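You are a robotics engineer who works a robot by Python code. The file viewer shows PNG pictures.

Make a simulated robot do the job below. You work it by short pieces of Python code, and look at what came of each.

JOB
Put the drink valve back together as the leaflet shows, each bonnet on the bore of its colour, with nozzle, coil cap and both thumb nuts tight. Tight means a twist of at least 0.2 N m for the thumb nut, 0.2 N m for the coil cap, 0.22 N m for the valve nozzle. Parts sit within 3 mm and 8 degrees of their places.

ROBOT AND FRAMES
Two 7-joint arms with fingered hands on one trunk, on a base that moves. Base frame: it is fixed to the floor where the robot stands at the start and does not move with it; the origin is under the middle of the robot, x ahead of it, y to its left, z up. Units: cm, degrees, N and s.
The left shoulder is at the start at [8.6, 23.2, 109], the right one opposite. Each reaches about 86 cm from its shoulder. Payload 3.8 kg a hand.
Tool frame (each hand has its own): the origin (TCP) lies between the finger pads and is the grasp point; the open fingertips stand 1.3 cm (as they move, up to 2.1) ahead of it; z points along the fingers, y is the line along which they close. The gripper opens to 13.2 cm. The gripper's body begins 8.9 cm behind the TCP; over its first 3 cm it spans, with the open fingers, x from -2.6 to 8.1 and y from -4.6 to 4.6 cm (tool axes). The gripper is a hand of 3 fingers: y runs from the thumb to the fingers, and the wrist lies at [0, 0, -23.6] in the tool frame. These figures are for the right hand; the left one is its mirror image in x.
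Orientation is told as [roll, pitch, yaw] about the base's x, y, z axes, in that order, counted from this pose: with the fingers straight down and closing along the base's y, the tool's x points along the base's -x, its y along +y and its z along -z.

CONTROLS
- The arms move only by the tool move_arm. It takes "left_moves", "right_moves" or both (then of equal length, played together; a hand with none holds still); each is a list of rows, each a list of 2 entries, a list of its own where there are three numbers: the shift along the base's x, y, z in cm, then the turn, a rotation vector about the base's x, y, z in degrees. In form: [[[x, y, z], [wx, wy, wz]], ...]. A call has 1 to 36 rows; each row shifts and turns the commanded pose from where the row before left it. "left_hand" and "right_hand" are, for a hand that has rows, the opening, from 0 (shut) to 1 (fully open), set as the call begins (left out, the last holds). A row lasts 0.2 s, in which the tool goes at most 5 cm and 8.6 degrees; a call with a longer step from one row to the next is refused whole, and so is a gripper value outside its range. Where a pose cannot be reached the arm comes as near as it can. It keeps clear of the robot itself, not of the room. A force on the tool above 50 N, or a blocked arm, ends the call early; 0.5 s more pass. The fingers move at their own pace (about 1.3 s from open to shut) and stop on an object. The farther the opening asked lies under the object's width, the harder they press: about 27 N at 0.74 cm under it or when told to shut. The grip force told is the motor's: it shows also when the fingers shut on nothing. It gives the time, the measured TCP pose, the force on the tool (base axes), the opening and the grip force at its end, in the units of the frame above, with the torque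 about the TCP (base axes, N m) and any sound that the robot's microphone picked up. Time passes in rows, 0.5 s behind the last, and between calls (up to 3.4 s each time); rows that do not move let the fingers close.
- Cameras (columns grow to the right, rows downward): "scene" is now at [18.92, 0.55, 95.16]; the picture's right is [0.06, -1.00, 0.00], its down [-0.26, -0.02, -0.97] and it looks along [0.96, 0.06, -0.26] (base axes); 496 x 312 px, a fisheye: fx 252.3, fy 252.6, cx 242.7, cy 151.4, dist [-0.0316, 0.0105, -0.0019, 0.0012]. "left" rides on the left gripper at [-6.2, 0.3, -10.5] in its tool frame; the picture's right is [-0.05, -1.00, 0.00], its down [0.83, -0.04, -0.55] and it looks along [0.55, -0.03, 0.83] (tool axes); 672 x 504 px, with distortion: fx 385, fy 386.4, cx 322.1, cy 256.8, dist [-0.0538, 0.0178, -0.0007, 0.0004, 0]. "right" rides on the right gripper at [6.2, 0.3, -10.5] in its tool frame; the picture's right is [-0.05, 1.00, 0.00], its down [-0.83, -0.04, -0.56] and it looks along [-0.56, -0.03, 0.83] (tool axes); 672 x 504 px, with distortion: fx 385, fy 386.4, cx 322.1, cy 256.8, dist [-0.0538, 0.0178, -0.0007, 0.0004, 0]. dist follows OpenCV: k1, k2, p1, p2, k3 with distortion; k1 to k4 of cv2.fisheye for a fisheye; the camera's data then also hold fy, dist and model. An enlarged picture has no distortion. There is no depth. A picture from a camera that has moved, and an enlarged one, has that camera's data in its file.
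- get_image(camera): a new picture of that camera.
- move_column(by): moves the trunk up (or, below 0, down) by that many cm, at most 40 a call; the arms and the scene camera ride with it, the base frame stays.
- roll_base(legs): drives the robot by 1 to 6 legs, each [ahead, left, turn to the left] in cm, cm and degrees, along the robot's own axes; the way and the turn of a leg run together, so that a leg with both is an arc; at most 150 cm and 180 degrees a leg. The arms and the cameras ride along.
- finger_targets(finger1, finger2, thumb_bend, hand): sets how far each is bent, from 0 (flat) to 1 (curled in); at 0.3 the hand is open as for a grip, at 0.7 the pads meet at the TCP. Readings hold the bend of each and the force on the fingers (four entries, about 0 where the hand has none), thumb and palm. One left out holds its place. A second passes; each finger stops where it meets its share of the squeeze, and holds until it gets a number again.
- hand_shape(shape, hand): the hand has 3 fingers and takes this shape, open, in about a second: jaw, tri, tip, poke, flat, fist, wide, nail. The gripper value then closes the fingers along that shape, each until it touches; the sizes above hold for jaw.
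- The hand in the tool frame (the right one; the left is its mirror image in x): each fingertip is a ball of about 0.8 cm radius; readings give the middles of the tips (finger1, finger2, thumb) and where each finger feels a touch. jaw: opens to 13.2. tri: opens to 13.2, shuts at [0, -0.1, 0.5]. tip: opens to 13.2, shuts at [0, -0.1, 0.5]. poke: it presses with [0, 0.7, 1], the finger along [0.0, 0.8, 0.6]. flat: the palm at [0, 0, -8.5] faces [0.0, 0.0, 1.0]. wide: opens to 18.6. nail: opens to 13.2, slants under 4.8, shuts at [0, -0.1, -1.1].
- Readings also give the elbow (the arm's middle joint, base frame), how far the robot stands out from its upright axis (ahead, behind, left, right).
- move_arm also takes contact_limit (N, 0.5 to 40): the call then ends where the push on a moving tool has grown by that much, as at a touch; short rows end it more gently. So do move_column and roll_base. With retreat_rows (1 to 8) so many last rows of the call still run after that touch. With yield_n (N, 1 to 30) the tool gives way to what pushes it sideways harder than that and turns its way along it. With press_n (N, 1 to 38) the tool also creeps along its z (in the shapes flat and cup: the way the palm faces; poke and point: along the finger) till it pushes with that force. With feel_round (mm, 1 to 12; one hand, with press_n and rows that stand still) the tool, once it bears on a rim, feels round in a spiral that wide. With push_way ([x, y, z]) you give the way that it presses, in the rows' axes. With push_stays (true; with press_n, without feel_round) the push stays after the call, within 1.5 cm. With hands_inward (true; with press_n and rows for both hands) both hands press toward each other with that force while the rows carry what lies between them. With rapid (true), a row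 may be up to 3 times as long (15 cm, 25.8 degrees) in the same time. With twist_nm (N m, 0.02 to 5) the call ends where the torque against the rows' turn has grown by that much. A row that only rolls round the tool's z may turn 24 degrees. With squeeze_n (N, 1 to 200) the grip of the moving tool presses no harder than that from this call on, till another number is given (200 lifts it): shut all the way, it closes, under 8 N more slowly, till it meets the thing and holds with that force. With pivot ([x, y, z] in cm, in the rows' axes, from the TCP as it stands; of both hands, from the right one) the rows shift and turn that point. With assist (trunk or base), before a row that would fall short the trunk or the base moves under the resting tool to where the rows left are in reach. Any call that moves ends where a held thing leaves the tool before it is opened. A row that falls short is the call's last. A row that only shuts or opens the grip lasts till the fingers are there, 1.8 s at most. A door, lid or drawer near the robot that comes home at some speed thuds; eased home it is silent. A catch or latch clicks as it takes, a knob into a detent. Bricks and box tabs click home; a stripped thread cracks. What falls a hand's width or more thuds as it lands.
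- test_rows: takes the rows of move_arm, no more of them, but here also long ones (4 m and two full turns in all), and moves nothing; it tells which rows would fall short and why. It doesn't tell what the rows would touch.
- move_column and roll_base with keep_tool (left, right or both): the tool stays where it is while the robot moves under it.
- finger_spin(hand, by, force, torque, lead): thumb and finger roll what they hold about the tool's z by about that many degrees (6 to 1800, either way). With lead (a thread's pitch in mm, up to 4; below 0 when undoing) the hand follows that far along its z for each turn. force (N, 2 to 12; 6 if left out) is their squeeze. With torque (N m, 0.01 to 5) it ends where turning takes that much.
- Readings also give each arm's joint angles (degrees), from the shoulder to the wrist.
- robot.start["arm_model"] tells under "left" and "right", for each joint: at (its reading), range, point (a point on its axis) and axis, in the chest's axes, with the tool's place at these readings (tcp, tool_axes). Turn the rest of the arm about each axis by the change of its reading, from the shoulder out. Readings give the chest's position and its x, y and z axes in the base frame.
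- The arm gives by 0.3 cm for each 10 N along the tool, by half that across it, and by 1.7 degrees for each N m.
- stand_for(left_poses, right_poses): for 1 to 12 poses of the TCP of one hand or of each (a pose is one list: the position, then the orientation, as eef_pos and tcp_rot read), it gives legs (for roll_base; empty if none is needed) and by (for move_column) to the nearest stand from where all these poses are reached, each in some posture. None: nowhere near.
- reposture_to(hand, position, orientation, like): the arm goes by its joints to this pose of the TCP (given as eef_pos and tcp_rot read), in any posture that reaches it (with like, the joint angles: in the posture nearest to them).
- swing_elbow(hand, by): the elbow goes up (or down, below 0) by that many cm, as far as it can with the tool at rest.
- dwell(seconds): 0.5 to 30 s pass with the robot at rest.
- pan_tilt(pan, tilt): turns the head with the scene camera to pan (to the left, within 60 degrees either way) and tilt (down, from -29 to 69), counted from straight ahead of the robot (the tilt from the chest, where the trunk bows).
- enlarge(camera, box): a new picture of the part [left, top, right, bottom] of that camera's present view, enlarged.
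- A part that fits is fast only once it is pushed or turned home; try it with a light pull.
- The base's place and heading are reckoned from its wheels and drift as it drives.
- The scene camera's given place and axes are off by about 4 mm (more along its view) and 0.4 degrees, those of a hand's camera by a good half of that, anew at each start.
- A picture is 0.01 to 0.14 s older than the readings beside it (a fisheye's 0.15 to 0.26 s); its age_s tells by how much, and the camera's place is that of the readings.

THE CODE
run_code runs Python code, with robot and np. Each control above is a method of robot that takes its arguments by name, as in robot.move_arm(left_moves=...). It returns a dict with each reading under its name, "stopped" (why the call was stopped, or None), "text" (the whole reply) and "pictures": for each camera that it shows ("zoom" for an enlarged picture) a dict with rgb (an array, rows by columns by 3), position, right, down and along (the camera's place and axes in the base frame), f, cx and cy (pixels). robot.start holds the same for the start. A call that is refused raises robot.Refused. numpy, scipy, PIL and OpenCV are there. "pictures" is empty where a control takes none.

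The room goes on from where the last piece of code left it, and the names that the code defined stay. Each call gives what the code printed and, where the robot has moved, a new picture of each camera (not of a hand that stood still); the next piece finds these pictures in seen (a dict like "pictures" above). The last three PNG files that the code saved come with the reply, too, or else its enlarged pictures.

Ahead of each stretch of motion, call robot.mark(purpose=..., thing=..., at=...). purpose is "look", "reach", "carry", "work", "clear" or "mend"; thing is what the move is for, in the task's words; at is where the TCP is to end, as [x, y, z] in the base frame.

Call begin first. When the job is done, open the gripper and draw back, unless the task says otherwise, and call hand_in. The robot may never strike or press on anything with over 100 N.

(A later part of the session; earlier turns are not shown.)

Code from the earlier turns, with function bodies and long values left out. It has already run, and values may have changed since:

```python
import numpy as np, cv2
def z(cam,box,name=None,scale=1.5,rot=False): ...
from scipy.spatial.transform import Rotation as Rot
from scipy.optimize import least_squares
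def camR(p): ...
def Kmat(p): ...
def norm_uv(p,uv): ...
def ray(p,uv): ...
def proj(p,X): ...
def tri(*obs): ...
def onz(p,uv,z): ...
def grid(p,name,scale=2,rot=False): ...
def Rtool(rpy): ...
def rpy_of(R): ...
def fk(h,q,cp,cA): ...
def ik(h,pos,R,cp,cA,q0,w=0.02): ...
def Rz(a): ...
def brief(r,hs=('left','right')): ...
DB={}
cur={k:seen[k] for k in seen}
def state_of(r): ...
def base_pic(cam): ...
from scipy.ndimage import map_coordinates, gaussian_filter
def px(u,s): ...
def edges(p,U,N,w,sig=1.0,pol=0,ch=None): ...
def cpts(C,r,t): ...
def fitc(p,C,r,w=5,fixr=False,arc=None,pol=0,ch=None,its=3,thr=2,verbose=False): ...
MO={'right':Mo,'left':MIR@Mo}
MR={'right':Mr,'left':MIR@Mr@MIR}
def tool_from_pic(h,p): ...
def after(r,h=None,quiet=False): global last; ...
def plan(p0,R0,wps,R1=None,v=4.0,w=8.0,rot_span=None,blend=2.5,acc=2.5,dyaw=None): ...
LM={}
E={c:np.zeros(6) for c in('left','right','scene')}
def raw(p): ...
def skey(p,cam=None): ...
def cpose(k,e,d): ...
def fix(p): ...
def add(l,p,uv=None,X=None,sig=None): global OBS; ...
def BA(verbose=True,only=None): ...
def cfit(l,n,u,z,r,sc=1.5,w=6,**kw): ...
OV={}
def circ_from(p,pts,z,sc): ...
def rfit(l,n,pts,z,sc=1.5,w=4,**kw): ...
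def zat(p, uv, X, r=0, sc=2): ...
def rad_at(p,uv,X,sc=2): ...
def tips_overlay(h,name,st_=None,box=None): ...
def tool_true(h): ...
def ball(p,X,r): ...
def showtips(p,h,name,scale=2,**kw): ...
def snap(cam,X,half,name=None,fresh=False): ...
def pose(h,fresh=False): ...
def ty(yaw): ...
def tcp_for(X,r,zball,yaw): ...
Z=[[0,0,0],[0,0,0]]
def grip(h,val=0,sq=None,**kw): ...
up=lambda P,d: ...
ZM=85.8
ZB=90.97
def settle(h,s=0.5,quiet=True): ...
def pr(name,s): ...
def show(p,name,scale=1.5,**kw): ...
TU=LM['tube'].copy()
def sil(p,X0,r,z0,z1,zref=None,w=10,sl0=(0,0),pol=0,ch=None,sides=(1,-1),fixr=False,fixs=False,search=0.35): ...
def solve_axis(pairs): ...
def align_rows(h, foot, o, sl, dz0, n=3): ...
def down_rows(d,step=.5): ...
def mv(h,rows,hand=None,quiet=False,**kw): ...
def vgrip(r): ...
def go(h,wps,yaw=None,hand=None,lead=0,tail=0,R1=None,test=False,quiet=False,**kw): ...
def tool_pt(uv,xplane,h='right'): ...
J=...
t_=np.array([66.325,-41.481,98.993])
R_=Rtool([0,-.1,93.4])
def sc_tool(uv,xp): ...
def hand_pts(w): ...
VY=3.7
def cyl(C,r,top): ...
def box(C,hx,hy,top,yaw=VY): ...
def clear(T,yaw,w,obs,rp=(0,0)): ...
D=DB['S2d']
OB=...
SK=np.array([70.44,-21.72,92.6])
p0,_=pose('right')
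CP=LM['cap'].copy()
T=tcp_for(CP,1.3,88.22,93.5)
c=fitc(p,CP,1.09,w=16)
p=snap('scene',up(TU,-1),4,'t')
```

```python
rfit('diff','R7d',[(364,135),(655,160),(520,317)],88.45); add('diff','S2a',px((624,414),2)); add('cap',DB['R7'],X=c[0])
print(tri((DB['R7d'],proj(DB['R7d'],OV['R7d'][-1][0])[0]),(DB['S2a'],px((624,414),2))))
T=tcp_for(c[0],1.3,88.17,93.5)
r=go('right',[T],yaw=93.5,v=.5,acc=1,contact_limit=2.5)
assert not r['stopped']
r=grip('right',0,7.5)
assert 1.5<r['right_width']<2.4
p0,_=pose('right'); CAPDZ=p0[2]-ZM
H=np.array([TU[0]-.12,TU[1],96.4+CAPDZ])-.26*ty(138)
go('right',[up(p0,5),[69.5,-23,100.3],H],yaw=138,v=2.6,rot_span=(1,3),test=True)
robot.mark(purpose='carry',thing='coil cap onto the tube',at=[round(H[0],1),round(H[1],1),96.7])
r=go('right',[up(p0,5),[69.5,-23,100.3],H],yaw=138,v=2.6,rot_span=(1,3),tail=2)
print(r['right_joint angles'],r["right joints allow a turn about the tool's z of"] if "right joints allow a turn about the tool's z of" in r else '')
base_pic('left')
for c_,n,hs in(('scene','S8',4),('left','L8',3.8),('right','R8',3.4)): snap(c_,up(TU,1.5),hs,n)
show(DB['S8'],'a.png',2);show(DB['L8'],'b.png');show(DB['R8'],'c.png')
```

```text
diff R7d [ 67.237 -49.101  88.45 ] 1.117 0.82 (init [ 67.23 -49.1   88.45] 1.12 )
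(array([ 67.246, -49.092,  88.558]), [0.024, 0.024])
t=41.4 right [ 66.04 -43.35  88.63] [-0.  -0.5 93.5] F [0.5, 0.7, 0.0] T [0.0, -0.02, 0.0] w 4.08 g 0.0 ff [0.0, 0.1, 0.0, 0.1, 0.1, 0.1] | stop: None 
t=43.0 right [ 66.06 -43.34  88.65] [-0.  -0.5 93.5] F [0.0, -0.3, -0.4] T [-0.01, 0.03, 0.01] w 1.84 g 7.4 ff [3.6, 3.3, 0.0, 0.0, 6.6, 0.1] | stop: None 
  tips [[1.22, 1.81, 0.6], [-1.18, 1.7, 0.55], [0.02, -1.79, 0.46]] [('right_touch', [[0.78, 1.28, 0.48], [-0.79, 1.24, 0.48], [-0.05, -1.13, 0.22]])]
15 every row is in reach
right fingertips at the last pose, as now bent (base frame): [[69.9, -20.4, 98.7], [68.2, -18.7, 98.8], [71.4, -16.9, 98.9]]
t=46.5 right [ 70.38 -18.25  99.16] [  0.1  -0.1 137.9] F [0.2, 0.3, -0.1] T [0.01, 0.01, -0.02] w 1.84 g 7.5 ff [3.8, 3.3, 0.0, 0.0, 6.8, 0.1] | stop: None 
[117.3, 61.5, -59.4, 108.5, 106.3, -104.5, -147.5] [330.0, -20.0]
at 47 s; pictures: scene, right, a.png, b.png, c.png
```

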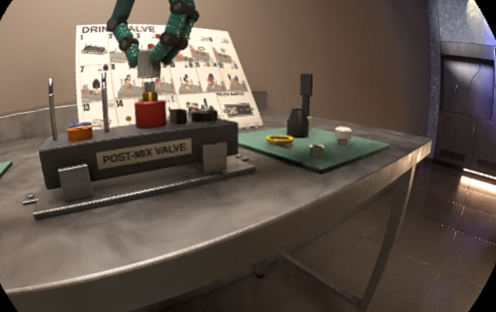

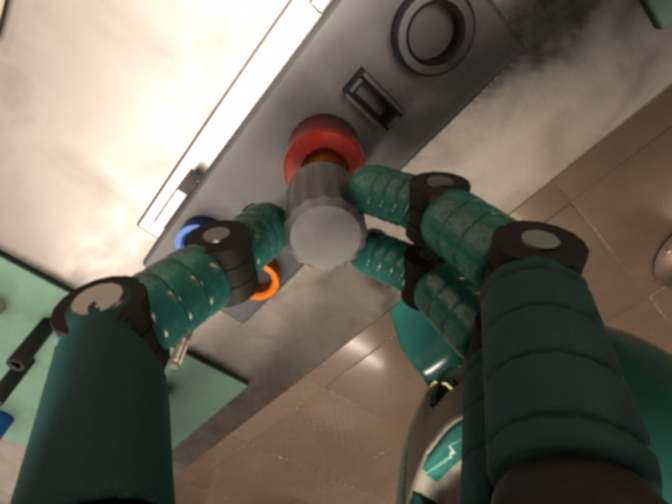

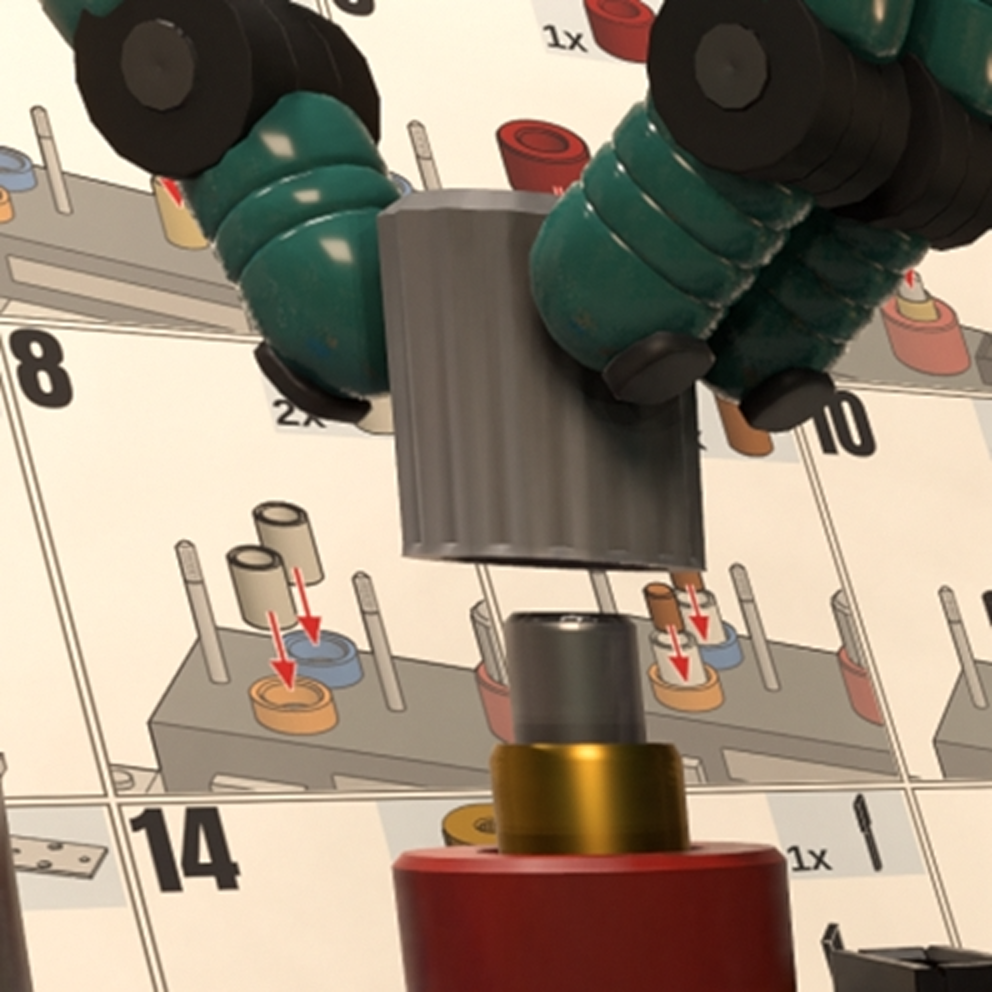

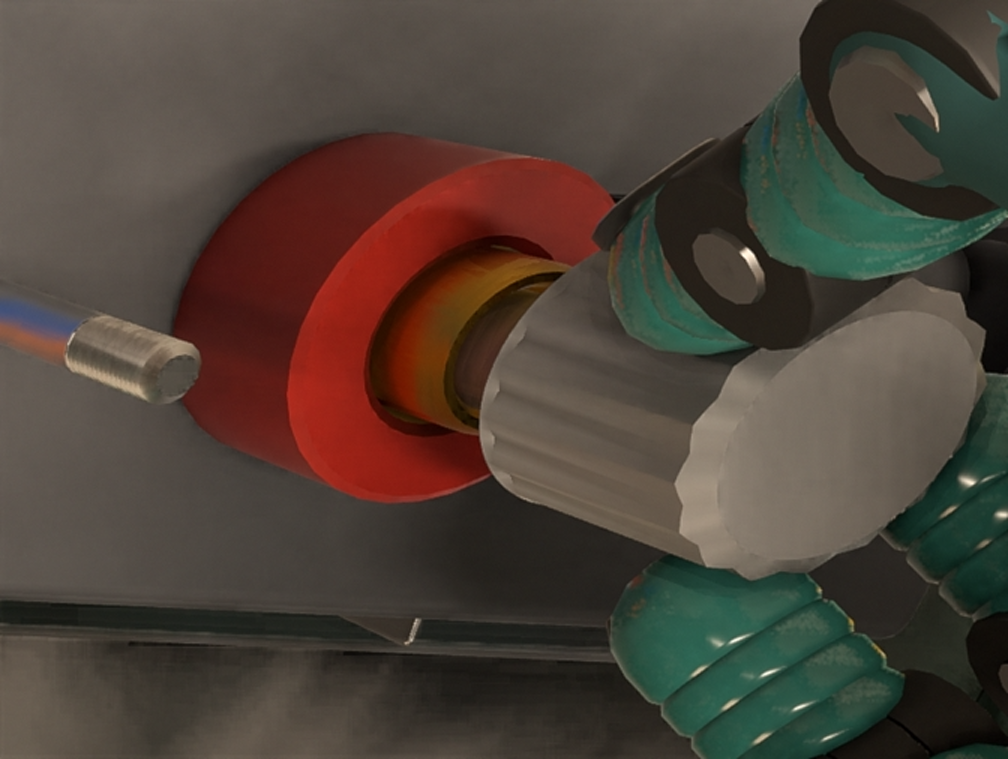

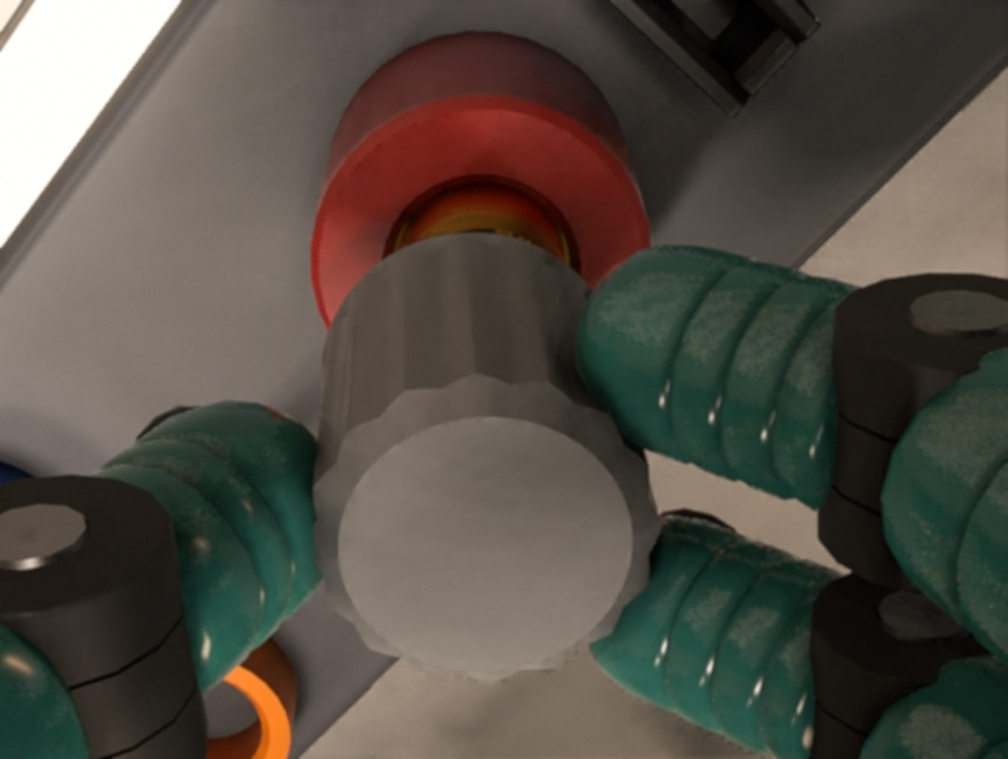

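```python
def axes_of(sl):
    a=np.array([sl[0],sl[1],1.]);a/=np.linalg.norm(a); return a
def feat_pts(p,foot,sl,f):
    a=axes_of(sl); v=p['position']-foot; e1=v-a*(v@a); D=np.linalg.norm(e1); e1/=D; e2=np.cross(a,e1)
    if f[0]=='c':
        _,h,r=f[:3]; arcs=f[3] if len(f)>3 else [(0,360)]
        t=np.radians(np.concatenate([np.arange(x,y,3.) for x,y in arcs]))[:,None]; rad=np.cos(t)*e1+np.sin(t)*e2
        return foot+h*a+r*rad, -np.sin(t)*e1+np.cos(t)*e2
    if f[0]=='s':
        _,r,h0,h1=f[:4]; sides=f[4] if len(f)>4 else (1,-1); P=[]
        for s_ in sides:
            ang=np.arccos(min(r/D,.99))*s_; hh=np.linspace(h0,h1,24)[:,None]; P.append(foot+hh*a+r*(np.cos(ang)*e1+np.sin(ang)*e2))
        P=np.concatenate(P); return P,np.tile(a,(len(P),1))
def body_pts(p,foot,sl,fs):
    L=[feat_pts(p,np.array(foot,float),sl,f) for f in fs]; return np.concatenate([l[0] for l in L]),np.concatenate([l[1] for l in L])
def pj(p,P,dt=0):
    Xc=(P-p['position']-dt)@camR(p); return Xc[:,:2]/Xc[:,2:]*p['f']+[p['cx'],p['cy']]
def gradim(p):
    if '_g' not in p:
        im=p.setdefault('_sm',{}).get(1.0)
        if im is None: im=p['_sm'][1.0]=gaussian_filter((p['rgb']/255.)**0.7*255,(1,1,0))
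        p['_g']=(np.gradient(im,axis=1),np.gradient(im,axis=0))
    return p['_g']
def best_shift(p,U,N,S):
    gx,gy=gradim(p);H,W=gx.shape[:2]; s=np.arange(-S,S+1); sx,sy=np.meshgrid(s,s); sx=sx.ravel();sy=sy.ravel()
    k=slice(None,None,max(1,len(U)//90));U=U[k];N=N[k]
    x=np.clip(np.round(U[:,0])[None].astype(int)+sx[:,None],0,W-1);y=np.clip(np.round(U[:,1])[None].astype(int)+sy[:,None],0,H-1)
    g=np.linalg.norm(gx[y,x]*N[None,:,0:1]+gy[y,x]*N[None,:,1:2],axis=-1); gt=np.linalg.norm(-gx[y,x]*N[None,:,1:2]+gy[y,x]*N[None,:,0:1],axis=-1)
    sc=np.sqrt(np.clip(g-1.5*gt,0,14)).mean(1).reshape(len(s),-1); sc=gaussian_filter(sc,.8).ravel()*(1-.12*(sx**2+sy**2)/S**2); i=sc.argmax(); return np.array([sx[i],sy[i]])
def mfit(spec,foot0,sl0=(0,0),sig=(.4,.4,.15,.08),S=.3,quiet=False,sv=.15):
    # spec: {view:{'part':[features],'ref':[(centre,[features]),...]}}
    names=list(spec); x=np.r_[foot0,sl0,np.zeros(3*len(names))]; x0=x.copy()
    sg=np.r_[sig[0],sig[1],sig[2],sig[3],sig[3],[sv]*(3*len(names))]
    groups=[(i,g) for i,n in enumerate(names) for g in('part','ref') if spec[n].get(g)]
    def pts(x,i,g):
        p=DB[names[i]]; s_=spec[names[i]]
        if g=='part': P,T=body_pts(p,x[:3],x[3:5],s_['part'])
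        else:
            L=[body_pts(p,c,(0,0),fs) for c,fs in s_['ref']]; P=np.concatenate([l[0] for l in L]);T=np.concatenate([l[1] for l in L])
        dt=x[5+3*i:8+3*i]; return pj(p,P,dt),P,T,dt
    for it,w in enumerate((4,4,3,2.5)):
        cor=[]
        for i,g in groups:
            p=DB[names[i]]; U,P,T,dt=pts(x,i,g); d=pj(p,P+.01*T,dt)-U; N=np.c_[d[:,1],-d[:,0]];N/=np.linalg.norm(N,axis=1)[:,None]
            if it==0: U=U+best_shift(p,U,N,int(S*p['f']/((P.mean(0)-p['position'])@p['along'])))
            Ee,m=edges(p,U,N,w); cor.append((Ee,N,m>1.0))
        def rs(x): return [((pts(x,i,g)[0]-Ee)*N).sum(1)[ok] for (i,g),(Ee,N,ok) in zip(groups,cor)]
        def f(x):
            e=np.concatenate(rs(x)); c=2. if it==0 else .6
            return np.r_[np.sign(e)*c*np.sqrt(np.log1p((e/c)**2))/2.0,(x-x0)/sg]
        if it==0: x=least_squares(lambda x:np.r_[np.concatenate(rs(x))/2,(x-x0)/sg],x).x
        s=least_squares(f,x); x=s.x
    sd=np.sqrt(np.diag(np.linalg.inv(s.jac.T@s.jac)))
    for n in names: DB[n]['ov']=[]
    for (i,g) in groups: U,P,T,dt=pts(x,i,g); DB[names[i]]['ov'].append((P-dt)[::2])
    if not quiet:
        print('foot',x[:3],'+-',sd[:3].round(2),'tilt',np.degrees(x[3:5]).round(2),'+-',np.degrees(sd[3:5]).round(1))
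        print(' q',[(names[i],g,round(float((abs(e)<1).sum()/len(c[2])),2)) for (i,g),e,c in zip(groups,rs(x),cor)],'dcam',x[5:].reshape(-1,3).round(2).tolist())
    return x[:3],x[3:5]
def trio(ns,gamma=.8):
    for n,f_ in zip(ns,'abc'): show(DB[n],f_+'.png',2 if DB[n]['cam']=='scene' else 1.5,gamma=gamma)
TB=np.array([TU[0],TU[1],ZB]); SR=LM['studR'].copy(); SL=LM['studL'].copy(); BO=LM['boss'].copy()
spec={'S8':{'part':[('s',1.3,.1,1.2),('c',0,1.3,[(100,260)]),('c',3.07,1.1,[(-60,0)])],'ref':[(TB,[('s',.873,2.9,3.5),('c',3.81,.8,[(-60,60)])])]},
'L8':{'part':[('c',3.07,1.105),('c',0,1.29,[(-80,80)])],'ref':[(TB,[('s',.873,2.9,3.3)]),(SR,[('c',0,.195)]),(SR,[('s',.3,-1.5,-.3)])]},
'R8':{'part':[('c',3.07,1.105),('c',0,1.29,[(-50,50)]),],'ref':[(TB,[('c',2.72,1.056,[(-60,60)]),('c',2.72,1.715,[(-70,70)])])]}}
foot,sl=mfit(spec,[70.25,-18.25,96.35],(-.02,-.04)); print(foot-TU)
trio(['S8','L8','R8'])
```

```text
foot [ 70.296 -18.369  96.416] +- [0.01 0.01 0.01] tilt [-0.66 -1.71] +- [0.2 0.2]
 q [('S8', 'part', 0.75), ('S8', 'ref', 0.82), ('L8', 'part', 0.71), ('L8', 'ref', 0.76), ('R8', 'part', 0.82), ('R8', 'ref', 0.95)] dcam [[0.26, -0.08, -0.01], [0.08, -0.02, 0.04], [0.08, -0.04, 0.01]]
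[0.089 0.049 1.64 ]
at 47 s; pictures: a.png, b.png, c.png
```

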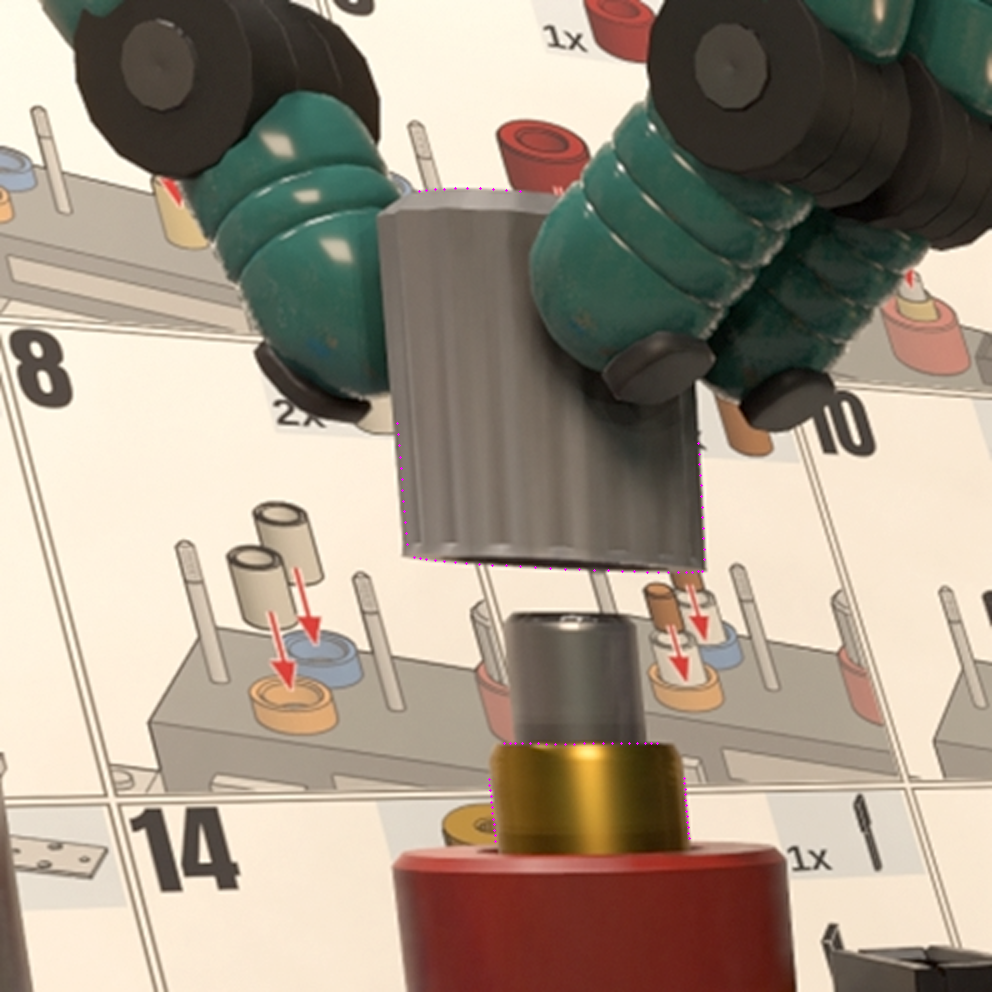

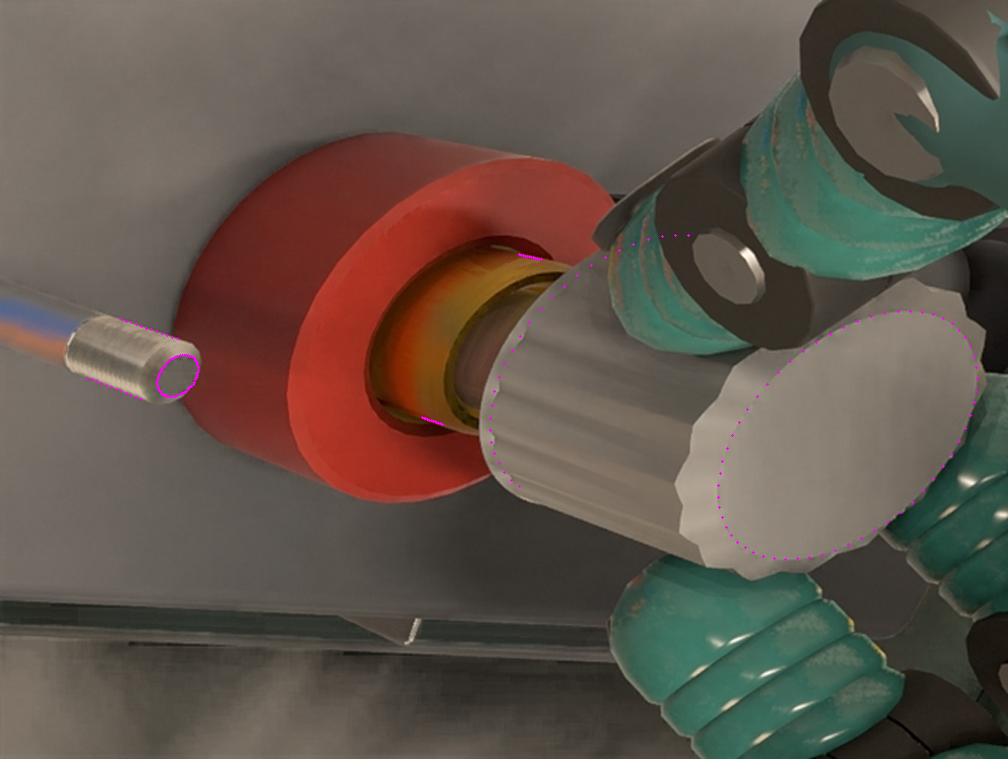

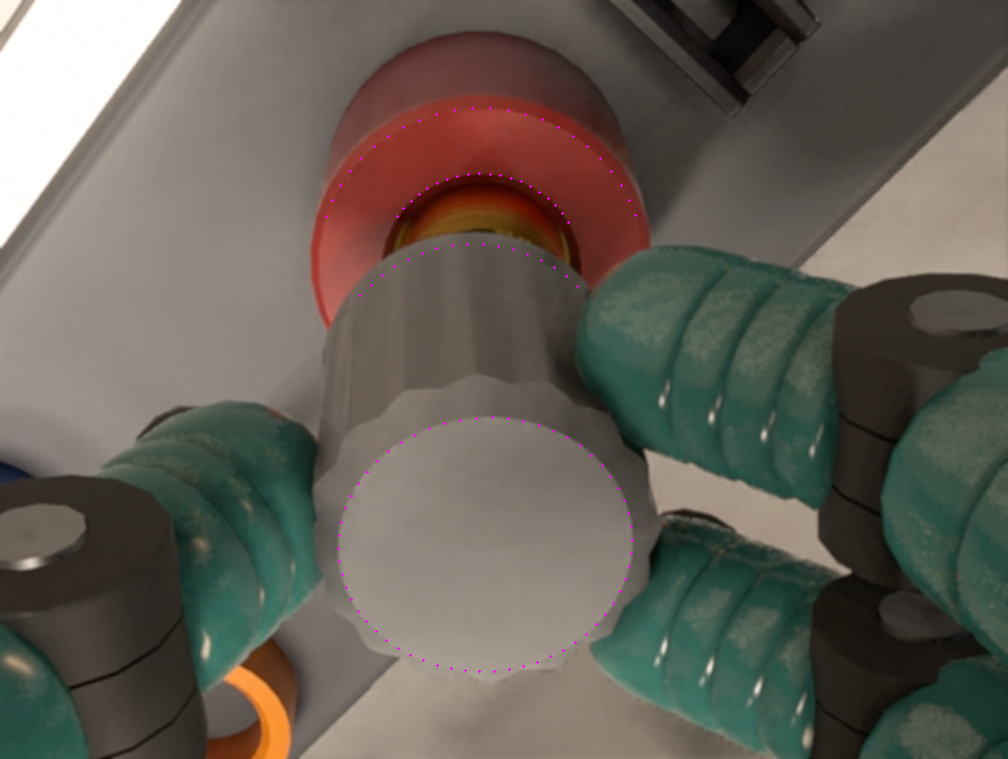

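```python
spec['L8']['part'][1]=('c',0,1.335,[(-80,60)]); spec['R8']['part'][1]=('c',0,1.335,[(-50,50)])
foot,sl=mfit(spec,foot,sl,S=.08); o=(foot-TU)[:2]
p0,R0_=pose('right'); footT=R0_.T@(foot-np.array([.08,-.04,0])-p0); print('foot in tool',footT)
rows=align_rows('right',foot,o,sl,.5,2)+down_rows(2.4,.3)
r=mv('right',rows,contact_limit=3); print(p0[2]-pose('right')[0][2])
r=after(robot.dwell(seconds=.5),'right')
p=snap('scene',up(TU,0),3,'t'); show(p,'a.png',2,circ=[([TU[0],TU[1],93.7],1.71)])
```

```text
foot [ 70.355 -18.389  96.4  ] +- [0.01 0.01 0.01] tilt [-1.67 -1.49] +- [0.2 0.2]
 q [('S8', 'part', 0.58), ('S8', 'ref', 0.75), ('L8', 'part', 0.56), ('L8', 'ref', 0.77), ('R8', 'part', 0.9), ('R8', 'ref', 0.93)] dcam [[0.26, -0.08, -0.01], [0.08, -0.03, 0.04], [0.07, -0.02, -0.06]]
foot in tool [-0.009  0.132  2.757]
t=49.0 right [ 70.18 -18.19  96.94] [  2.1  -0.2 137.8] F [2.4, -1.3, 0.1] T [-0.05, -0.01, 0.02] w 1.84 g 8.1 ff [4.6, 3.0, 0.0, 0.0, 7.8, 0.1] | stop: stopped in row 10 (right hand): the force on the tool changed by as much as was asked; the commanded pose now lies on the row's line, as far along as the tool got 
2.2156047013561135
t=49.5 right [ 70.18 -18.18  96.94] [  2.1  -0.2 137.8] F [1.9, -0.6, 1.7] T [0.0, -0.02, 0.01] w 1.84 g 8.1 ff [4.7, 3.0, 0.1, 0.1, 7.8, 0.0] | stop: None
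at 50 s; pictures: scene, right, a.png
```

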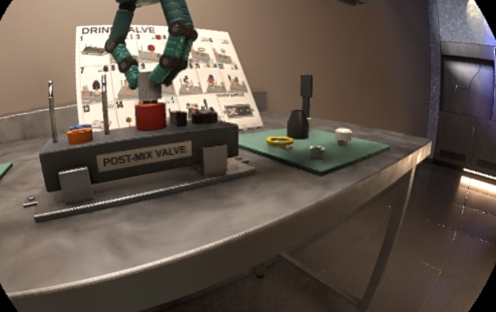

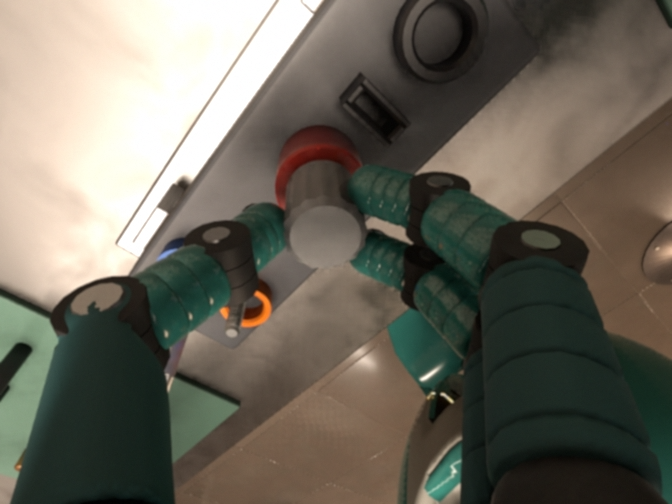

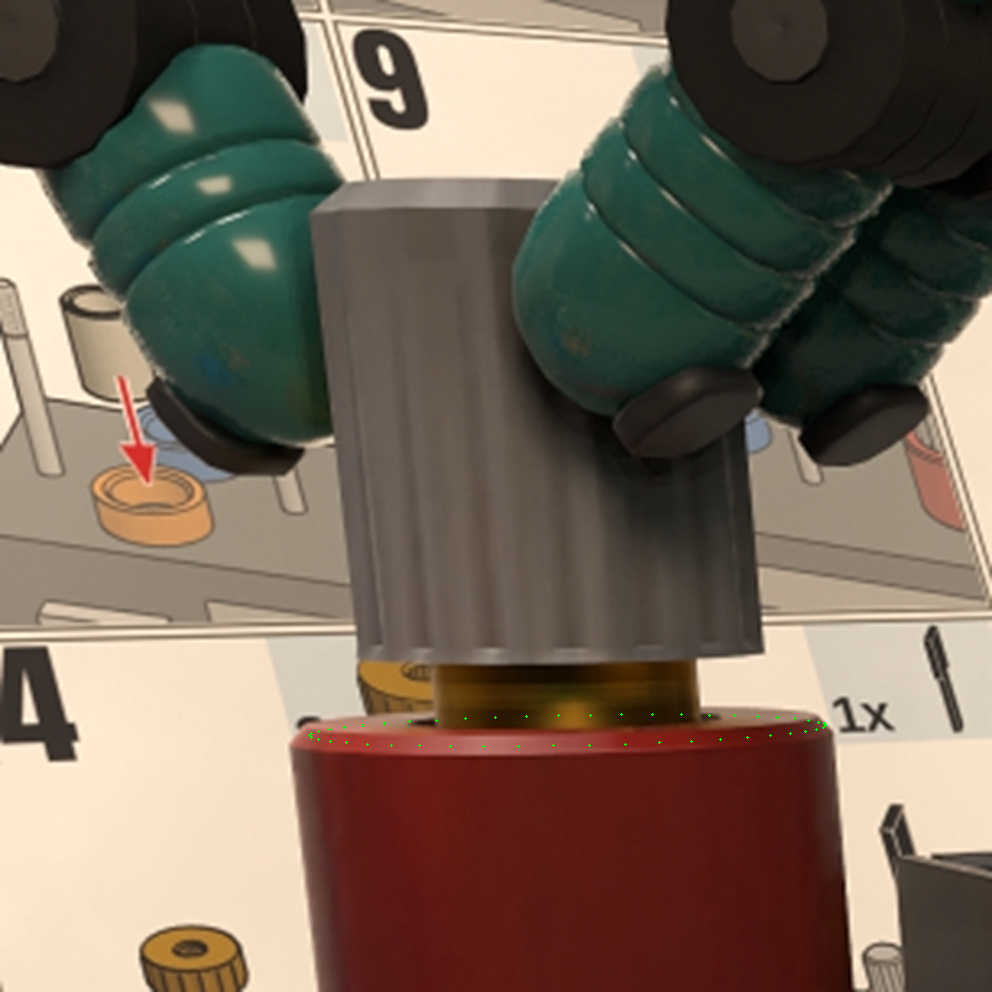

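```python
def turn(h,deg,piv,step=8.3,**kw):
    n=int(np.ceil(abs(deg)/step)); rows=[[[0,0,0],[0,0,deg/n]]]*n
    return mv(h,rows,pivot=[float(piv[0]),float(piv[1]),0.0],**kw)
def pivof(h,fT):
    p,R=pose(h); return (R@fT)[:2]
robot.mark(purpose='work',thing='coil cap: screw it on',at=[70.2,-18.3,96.5])
print(pivof('right',footT))
r=turn('right',-124,pivof('right',footT),press_n=4,push_way=[0,0,-1],twist_nm=.2,squeeze_n=14,hand=0)
print(r['text'][:400])
p=snap('scene',up(TU,0),3,'t'); show(p,'a.png',2,circ=[([TU[0],TU[1],93.7],1.71)])
```

```text
[-0.17  -0.159]
t=52.9 right [ 70.11 -18.57  96.73] [ 2.4 -0.4 13.6] F [2.7, -0.2, 4.9] T [-0.01, 0.0, 0.03] w 2.06 g 13.9 ff [6.9, 7.8, 0.1, 0.0, 13.7, 0.0] | stop: None 
time_s: 52.9
left_eef_pos: [66.72, 2.33, 114.44]
left_tcp_rot: [0.0, 0.1, 3.6]
left_contact_force: [-0.1, -0.7, 1.0]
left_torque: [-0.01, 0.04, 0.0]
left_width: 13.19
left_grasp_force: 0.1
left_shape: jaw
left_bend: [0.3, 0.3, 0.3]
left_finger forces: [0.0, 0.0, 0.0, 0.0, 0.0, 0.0]
left_fingertips: [[-1.19, 7.38, 0.54], [1.15, 7.43, 0.55], [-0.02, -7.55, 0.5]]
left_joint angles: [138.3, 54.8, -60.
at 53 s; pictures: scene, right, a.png
```

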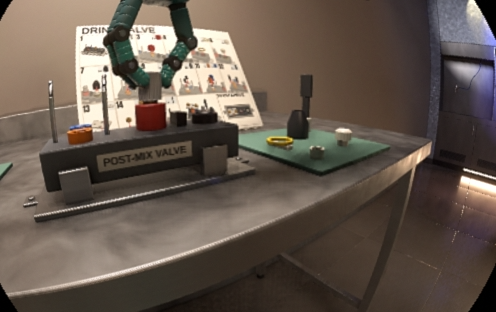

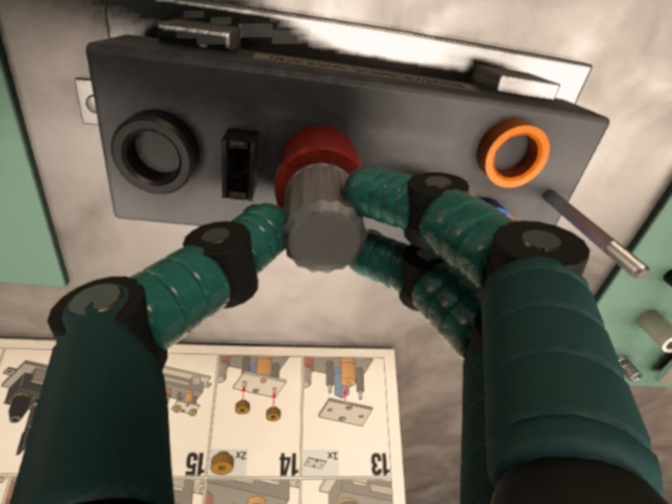

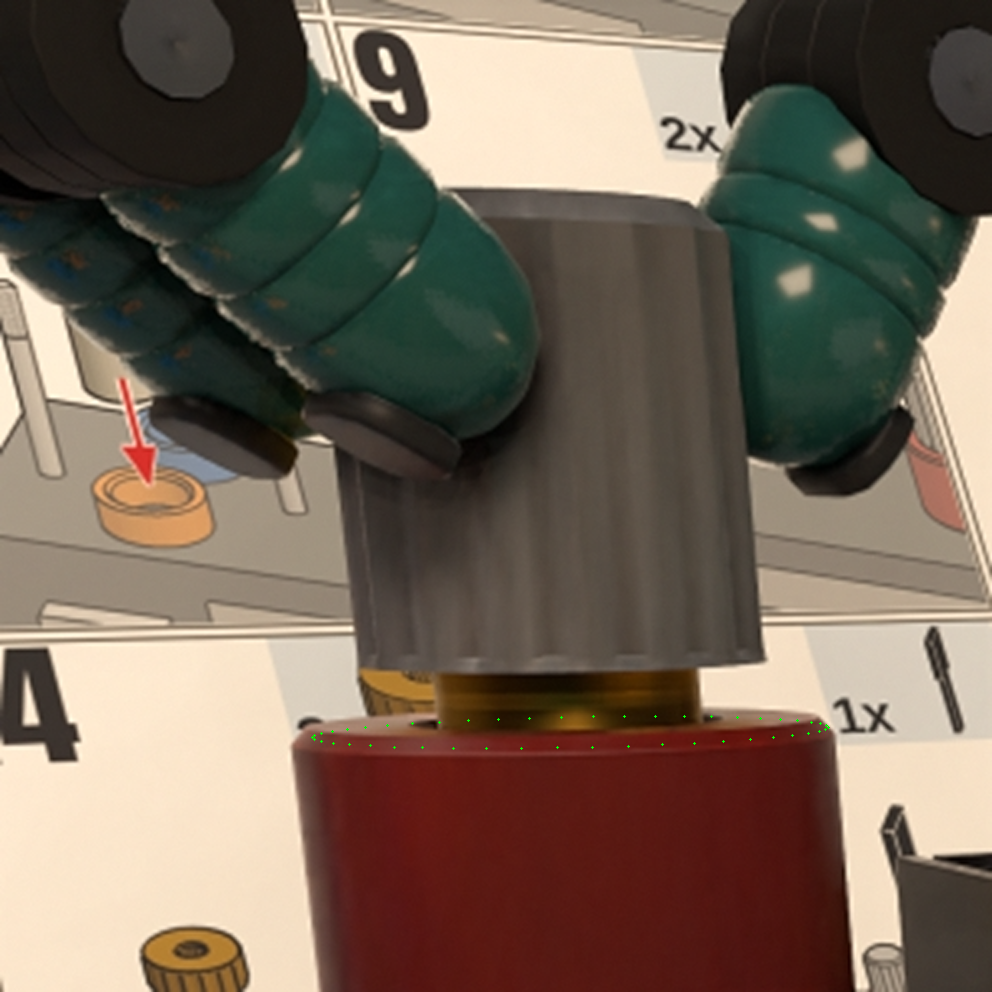

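```python
def gap_cap(show_=True):
    p=snap('scene',up(TU,0),3,'t')
    g=p['rgb'].astype(float); 
    if show_: show(p,'a.png',2,circ=[([TU[0],TU[1],93.7],1.71)])
    return p
r=turn('right',-182,pivof('right',footT),press_n=3,push_way=[0,0,-1],twist_nm=.2)
print(r['right_joint angles'],r["right joints allow a turn about the tool's z of"])
print(pose('right')[0][:2]+pivof('right',footT))
p=gap_cap()
```

```text
t=57.7 right [ 70.04 -18.19  96.72] [   2.3   -0.1 -168.1] F [3.2, -1.0, 3.4] T [-0.04, -0.03, 0.02] w 2.02 g 14.3 ff [8.4, 6.9, 0.0, 0.0, 11.7, 0.1] | stop: None 
[126.5, 63.6, -76.7, 111.0, 108.2, -94.0, 157.7] [10.0, -330.0]
[ 70.078 -18.429]
at 58 s; pictures: scene, right, a.png
```

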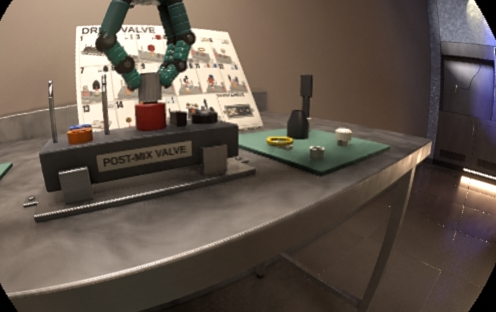

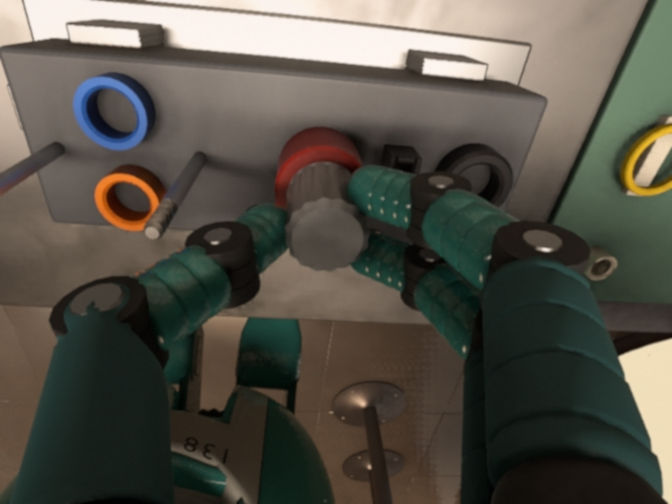

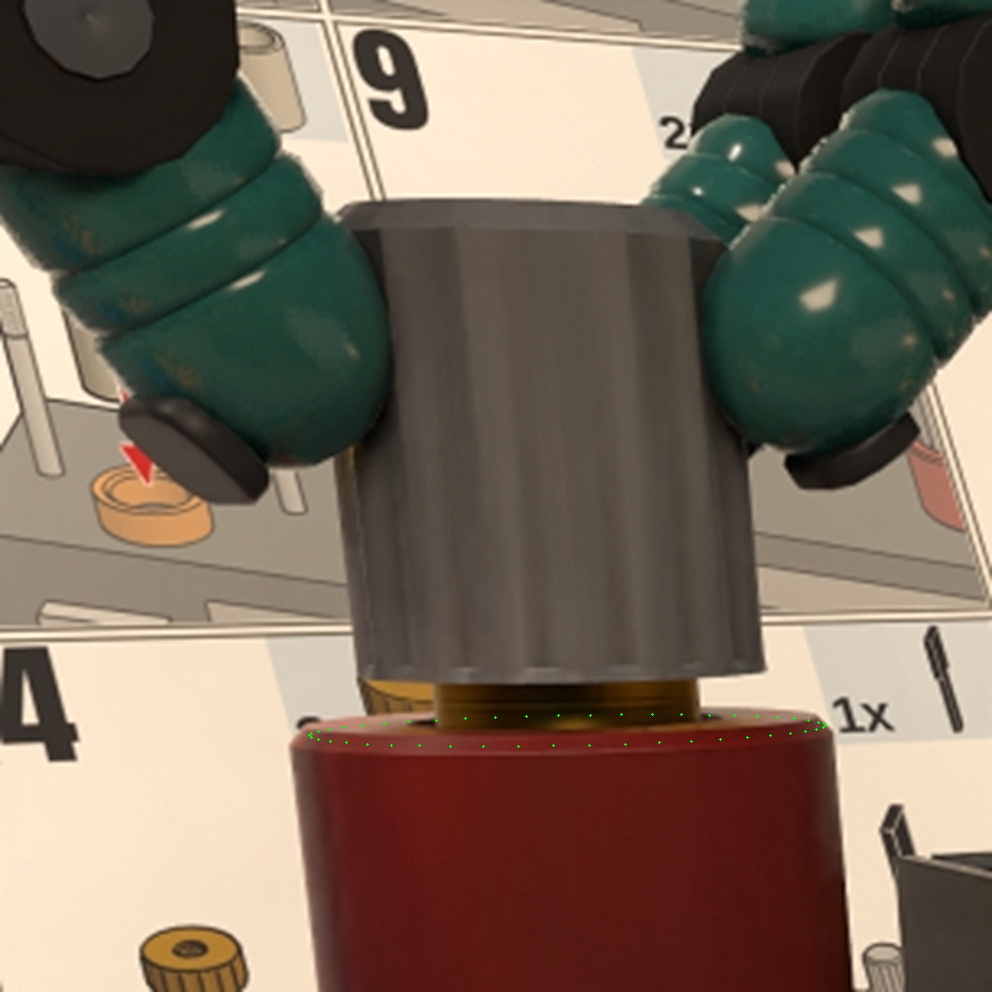

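```python
def rewind(h,AX,c,zt,yaw1,wopen,step=22,lead=1):
    # open, level and centre the hand, swing back about the axis to yaw1 (counter-clockwise)
    p,R=pose(h); y0=rpy_of(R)[2]; dy=(yaw1-y0)%360
    Rl=Rtool([0,0,y0]); t0=np.r_[AX[:2],zt]-c*ty(y0)
    rows=[Z]*lead+[[(t0-p).tolist(),Rot.from_matrix(Rl@R.T).as_rotvec(degrees=True).tolist()]]
    n=int(np.ceil(dy/step))+1; wv=np.ones(n);wv[0]=wv[-1]=.5; ys=y0+np.r_[0,np.cumsum(wv)]/wv.sum()*dy
    for a,b in zip(ys[:-1],ys[1:]): rows.append([(-c*(ty(b)-ty(a))).tolist(),[0,0,b-a]])
    try: return mv(h,rows,hand=wopen/13.2)
    except robot.Refused as e:
        print('refused:',e); return mv(h,rows,hand=wopen/13.2,rapid=True)
def stroke(h,deg,c,pitch,step=8.3,**kw):
    p,R=pose(h); y0=rpy_of(R)[2]; n=int(np.ceil(deg/step)); ys=y0-np.arange(n+1)/n*deg
    rows=[[(-c*(ty(b)-ty(a))+[0,0,-pitch*(a-b)/360]).tolist(),[0,0,b-a]] for a,b in zip(ys[:-1],ys[1:])]
    return mv(h,rows,**kw)
AXC=np.array([70.13,-18.43])
print(min(clear(np.r_[TU[:2],96.7]-.2*ty(y),y,3.0,{'s':OB['studR']}) for y in range(-180,180,3)))
r=rewind('right',AXC,.22,96.7,153,3.0)
print(r['right_joint angles'])
r=grip('right',0,14)
p=gap_cap()
```

```text
(0.28, 's')
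t=63.3 right [ 70.13 -18.23  96.61] [ -0.   -0.1 153.3] F [0.1, 0.4, 0.1] T [0.01, 0.0, -0.01] w 2.89 g 0.1 ff [0.1, 0.0, 0.0, 0.0, 0.0, 0.1] | stop: None 
[112.3, 60.7, -57.9, 110.9, 102.8, -103.5, -161.8]
t=64.5 right [ 70.19 -18.26  96.53] [  0.   -0.  153.1] F [-0.4, 0.7, -0.6] T [-0.02, 0.02, -0.03] w 1.75 g 14.4 ff [7.3, 5.9, 0.0, 0.1, 13.6, 0.0] | stop: None 
  tips [[1.17, 1.71, 0.5], [-1.24, 1.64, 0.5], [0.04, -1.75, 0.45]] [('right_touch', [[0.81, 1.27, 0.52], [-0.77, 1.15, 0.45], [0.09, -1.09, 0.44]])]
at 65 s; pictures: scene, right, a.png
```

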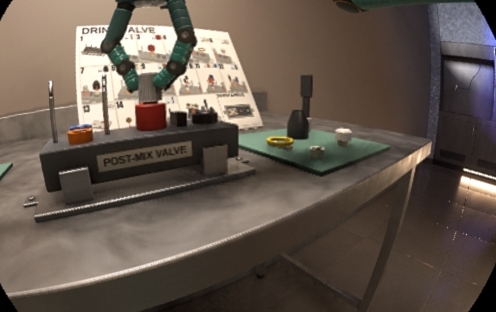

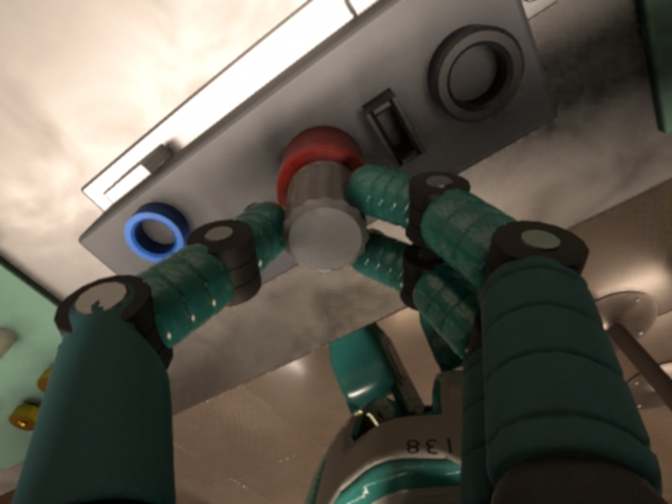

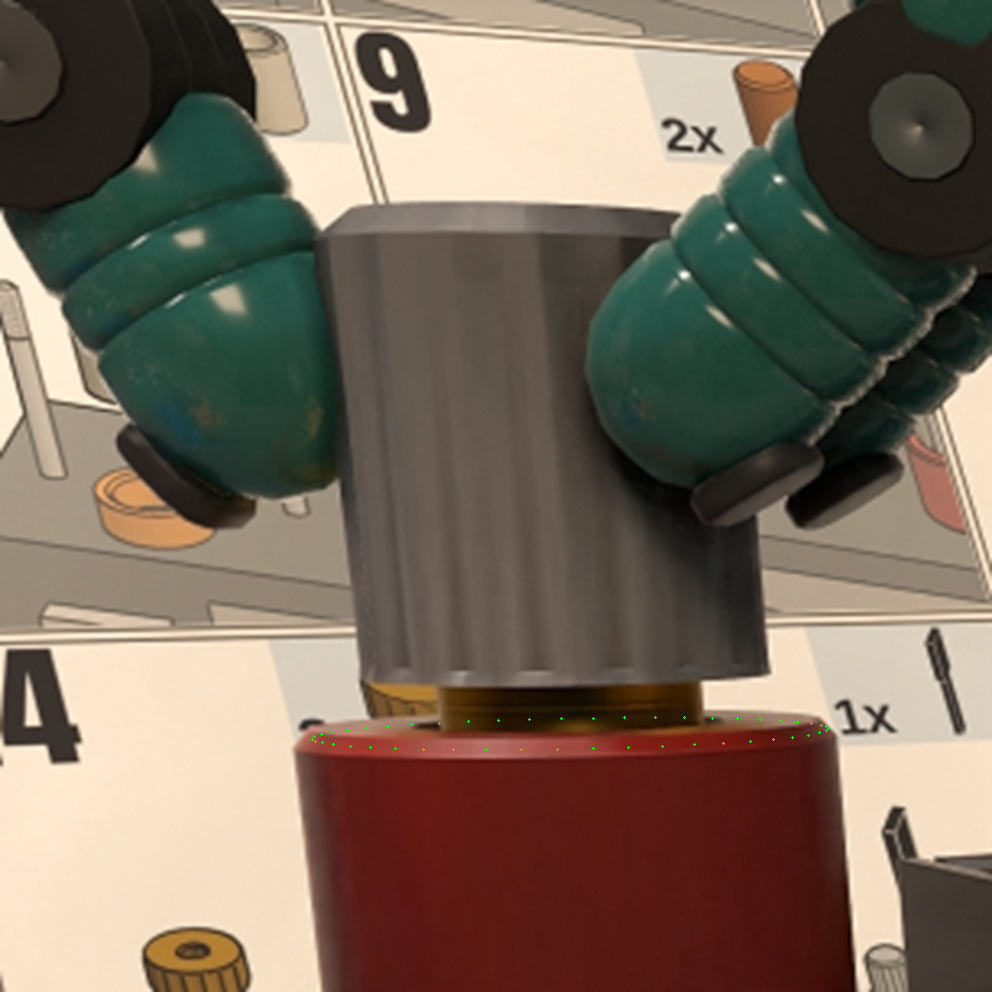

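```python
r=stroke('right',328,.25,.15,step=14,twist_nm=.18)
print(r['right_joint angles'])
p=gap_cap()
```

```text
t=69.7 right [ 70.01 -18.17  96.39] [   0.1    0.  -175.3] F [0.8, 1.0, 3.3] T [-0.02, -0.01, 0.04] w 1.57 g 13.9 ff [8.9, 7.9, 0.0, 0.0, 14.7, 0.1] | stop: None 
[133.5, 65.9, -86.2, 111.7, 112.0, -86.6, 162.0]
at 70 s; pictures: scene, right, a.png
```

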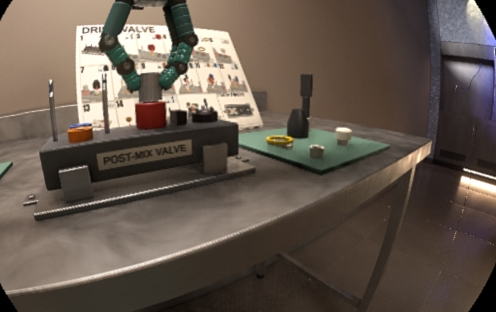

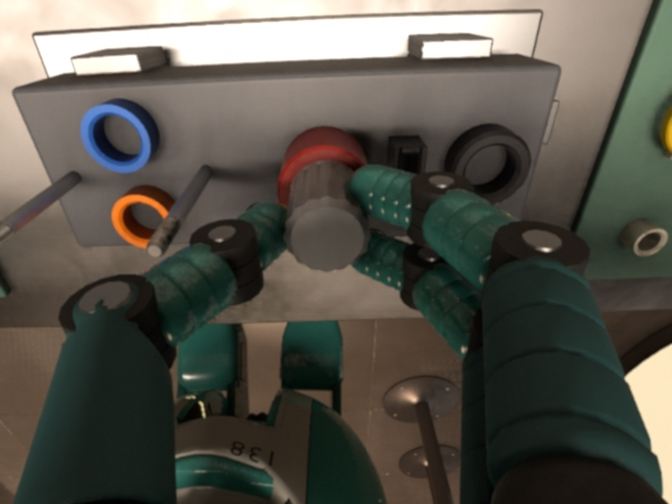

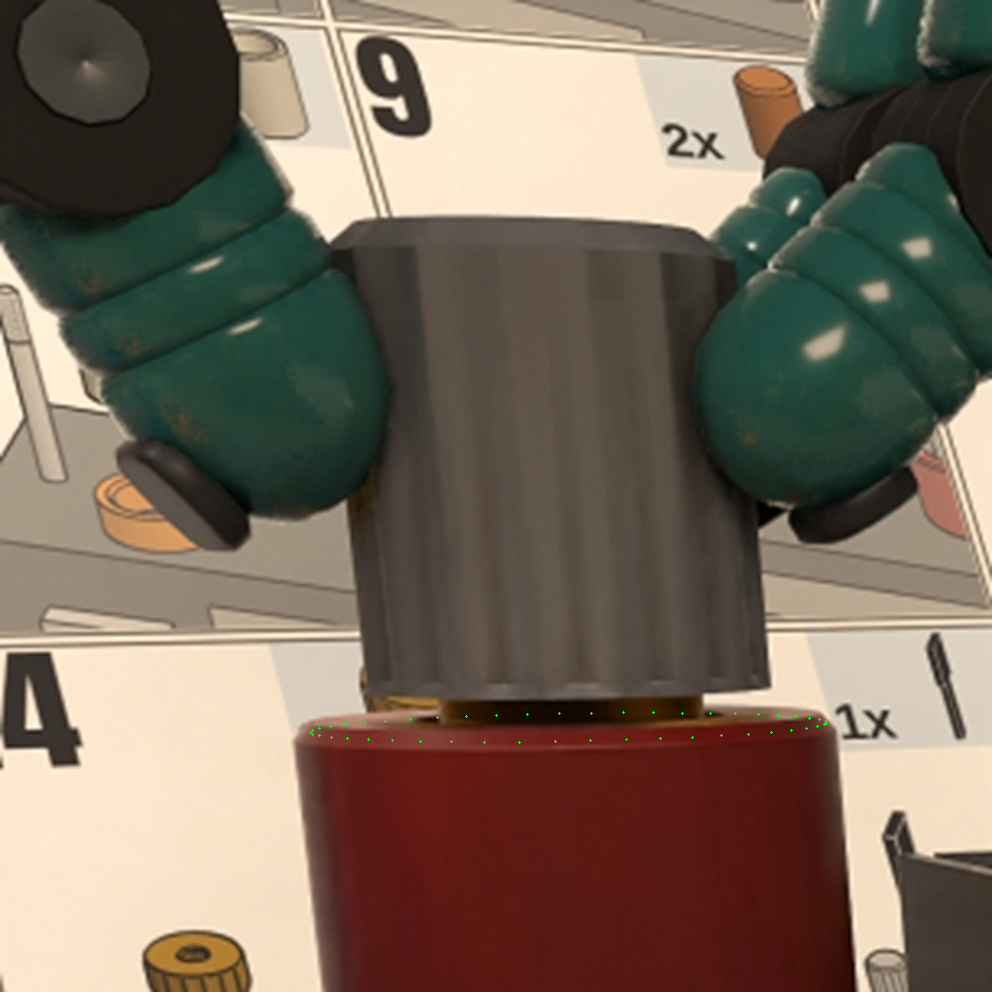

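```python
r=rewind('right',AXC,.22,96.7,153,3.0)
r=grip('right',0,16)
r=stroke('right',328,.25,.11,step=12,twist_nm=.18)
print(r['right_joint angles'])
p=gap_cap()
```

```text
t=74.6 right [ 70.13 -18.21  96.69] [ -0.   -0.  153.4] F [0.1, 0.0, -0.7] T [-0.01, 0.0, 0.02] w 2.82 g 0.1 ff [0.0, 0.0, 0.0, 0.0, 0.0, 0.1] | stop: None 
t=75.5 right [ 70.19 -18.22  96.59] [ -0.   -0.2 153.3] F [-0.8, 1.2, 0.4] T [-0.01, 0.02, 0.0] w 1.75 g 16.0 ff [6.2, 5.9, 0.0, 0.0, 12.7, 0.0] | stop: None 
  tips [[1.18, 1.69, 0.52], [-1.23, 1.67, 0.42], [-0.05, -1.65, 0.38]] [('right_touch', [[0.82, 1.29, 0.48], [-0.8, 1.36, 0.46], [0.13, -1.12, 0.42]])]
t=81.5 right [ 70.04 -18.18  96.55] [  -0.3   -0.4 -174.7] F [-1.5, 1.5, -0.4] T [0.01, -0.01, 0.02] w 1.78 g 15.9 ff [8.2, 7.8, 0.0, 0.0, 16.6, 0.0] | stop: None 
[132.9, 66.0, -85.5, 111.3, 112.2, -87.0, 161.0]
at 81 s; pictures: scene, a.png
```

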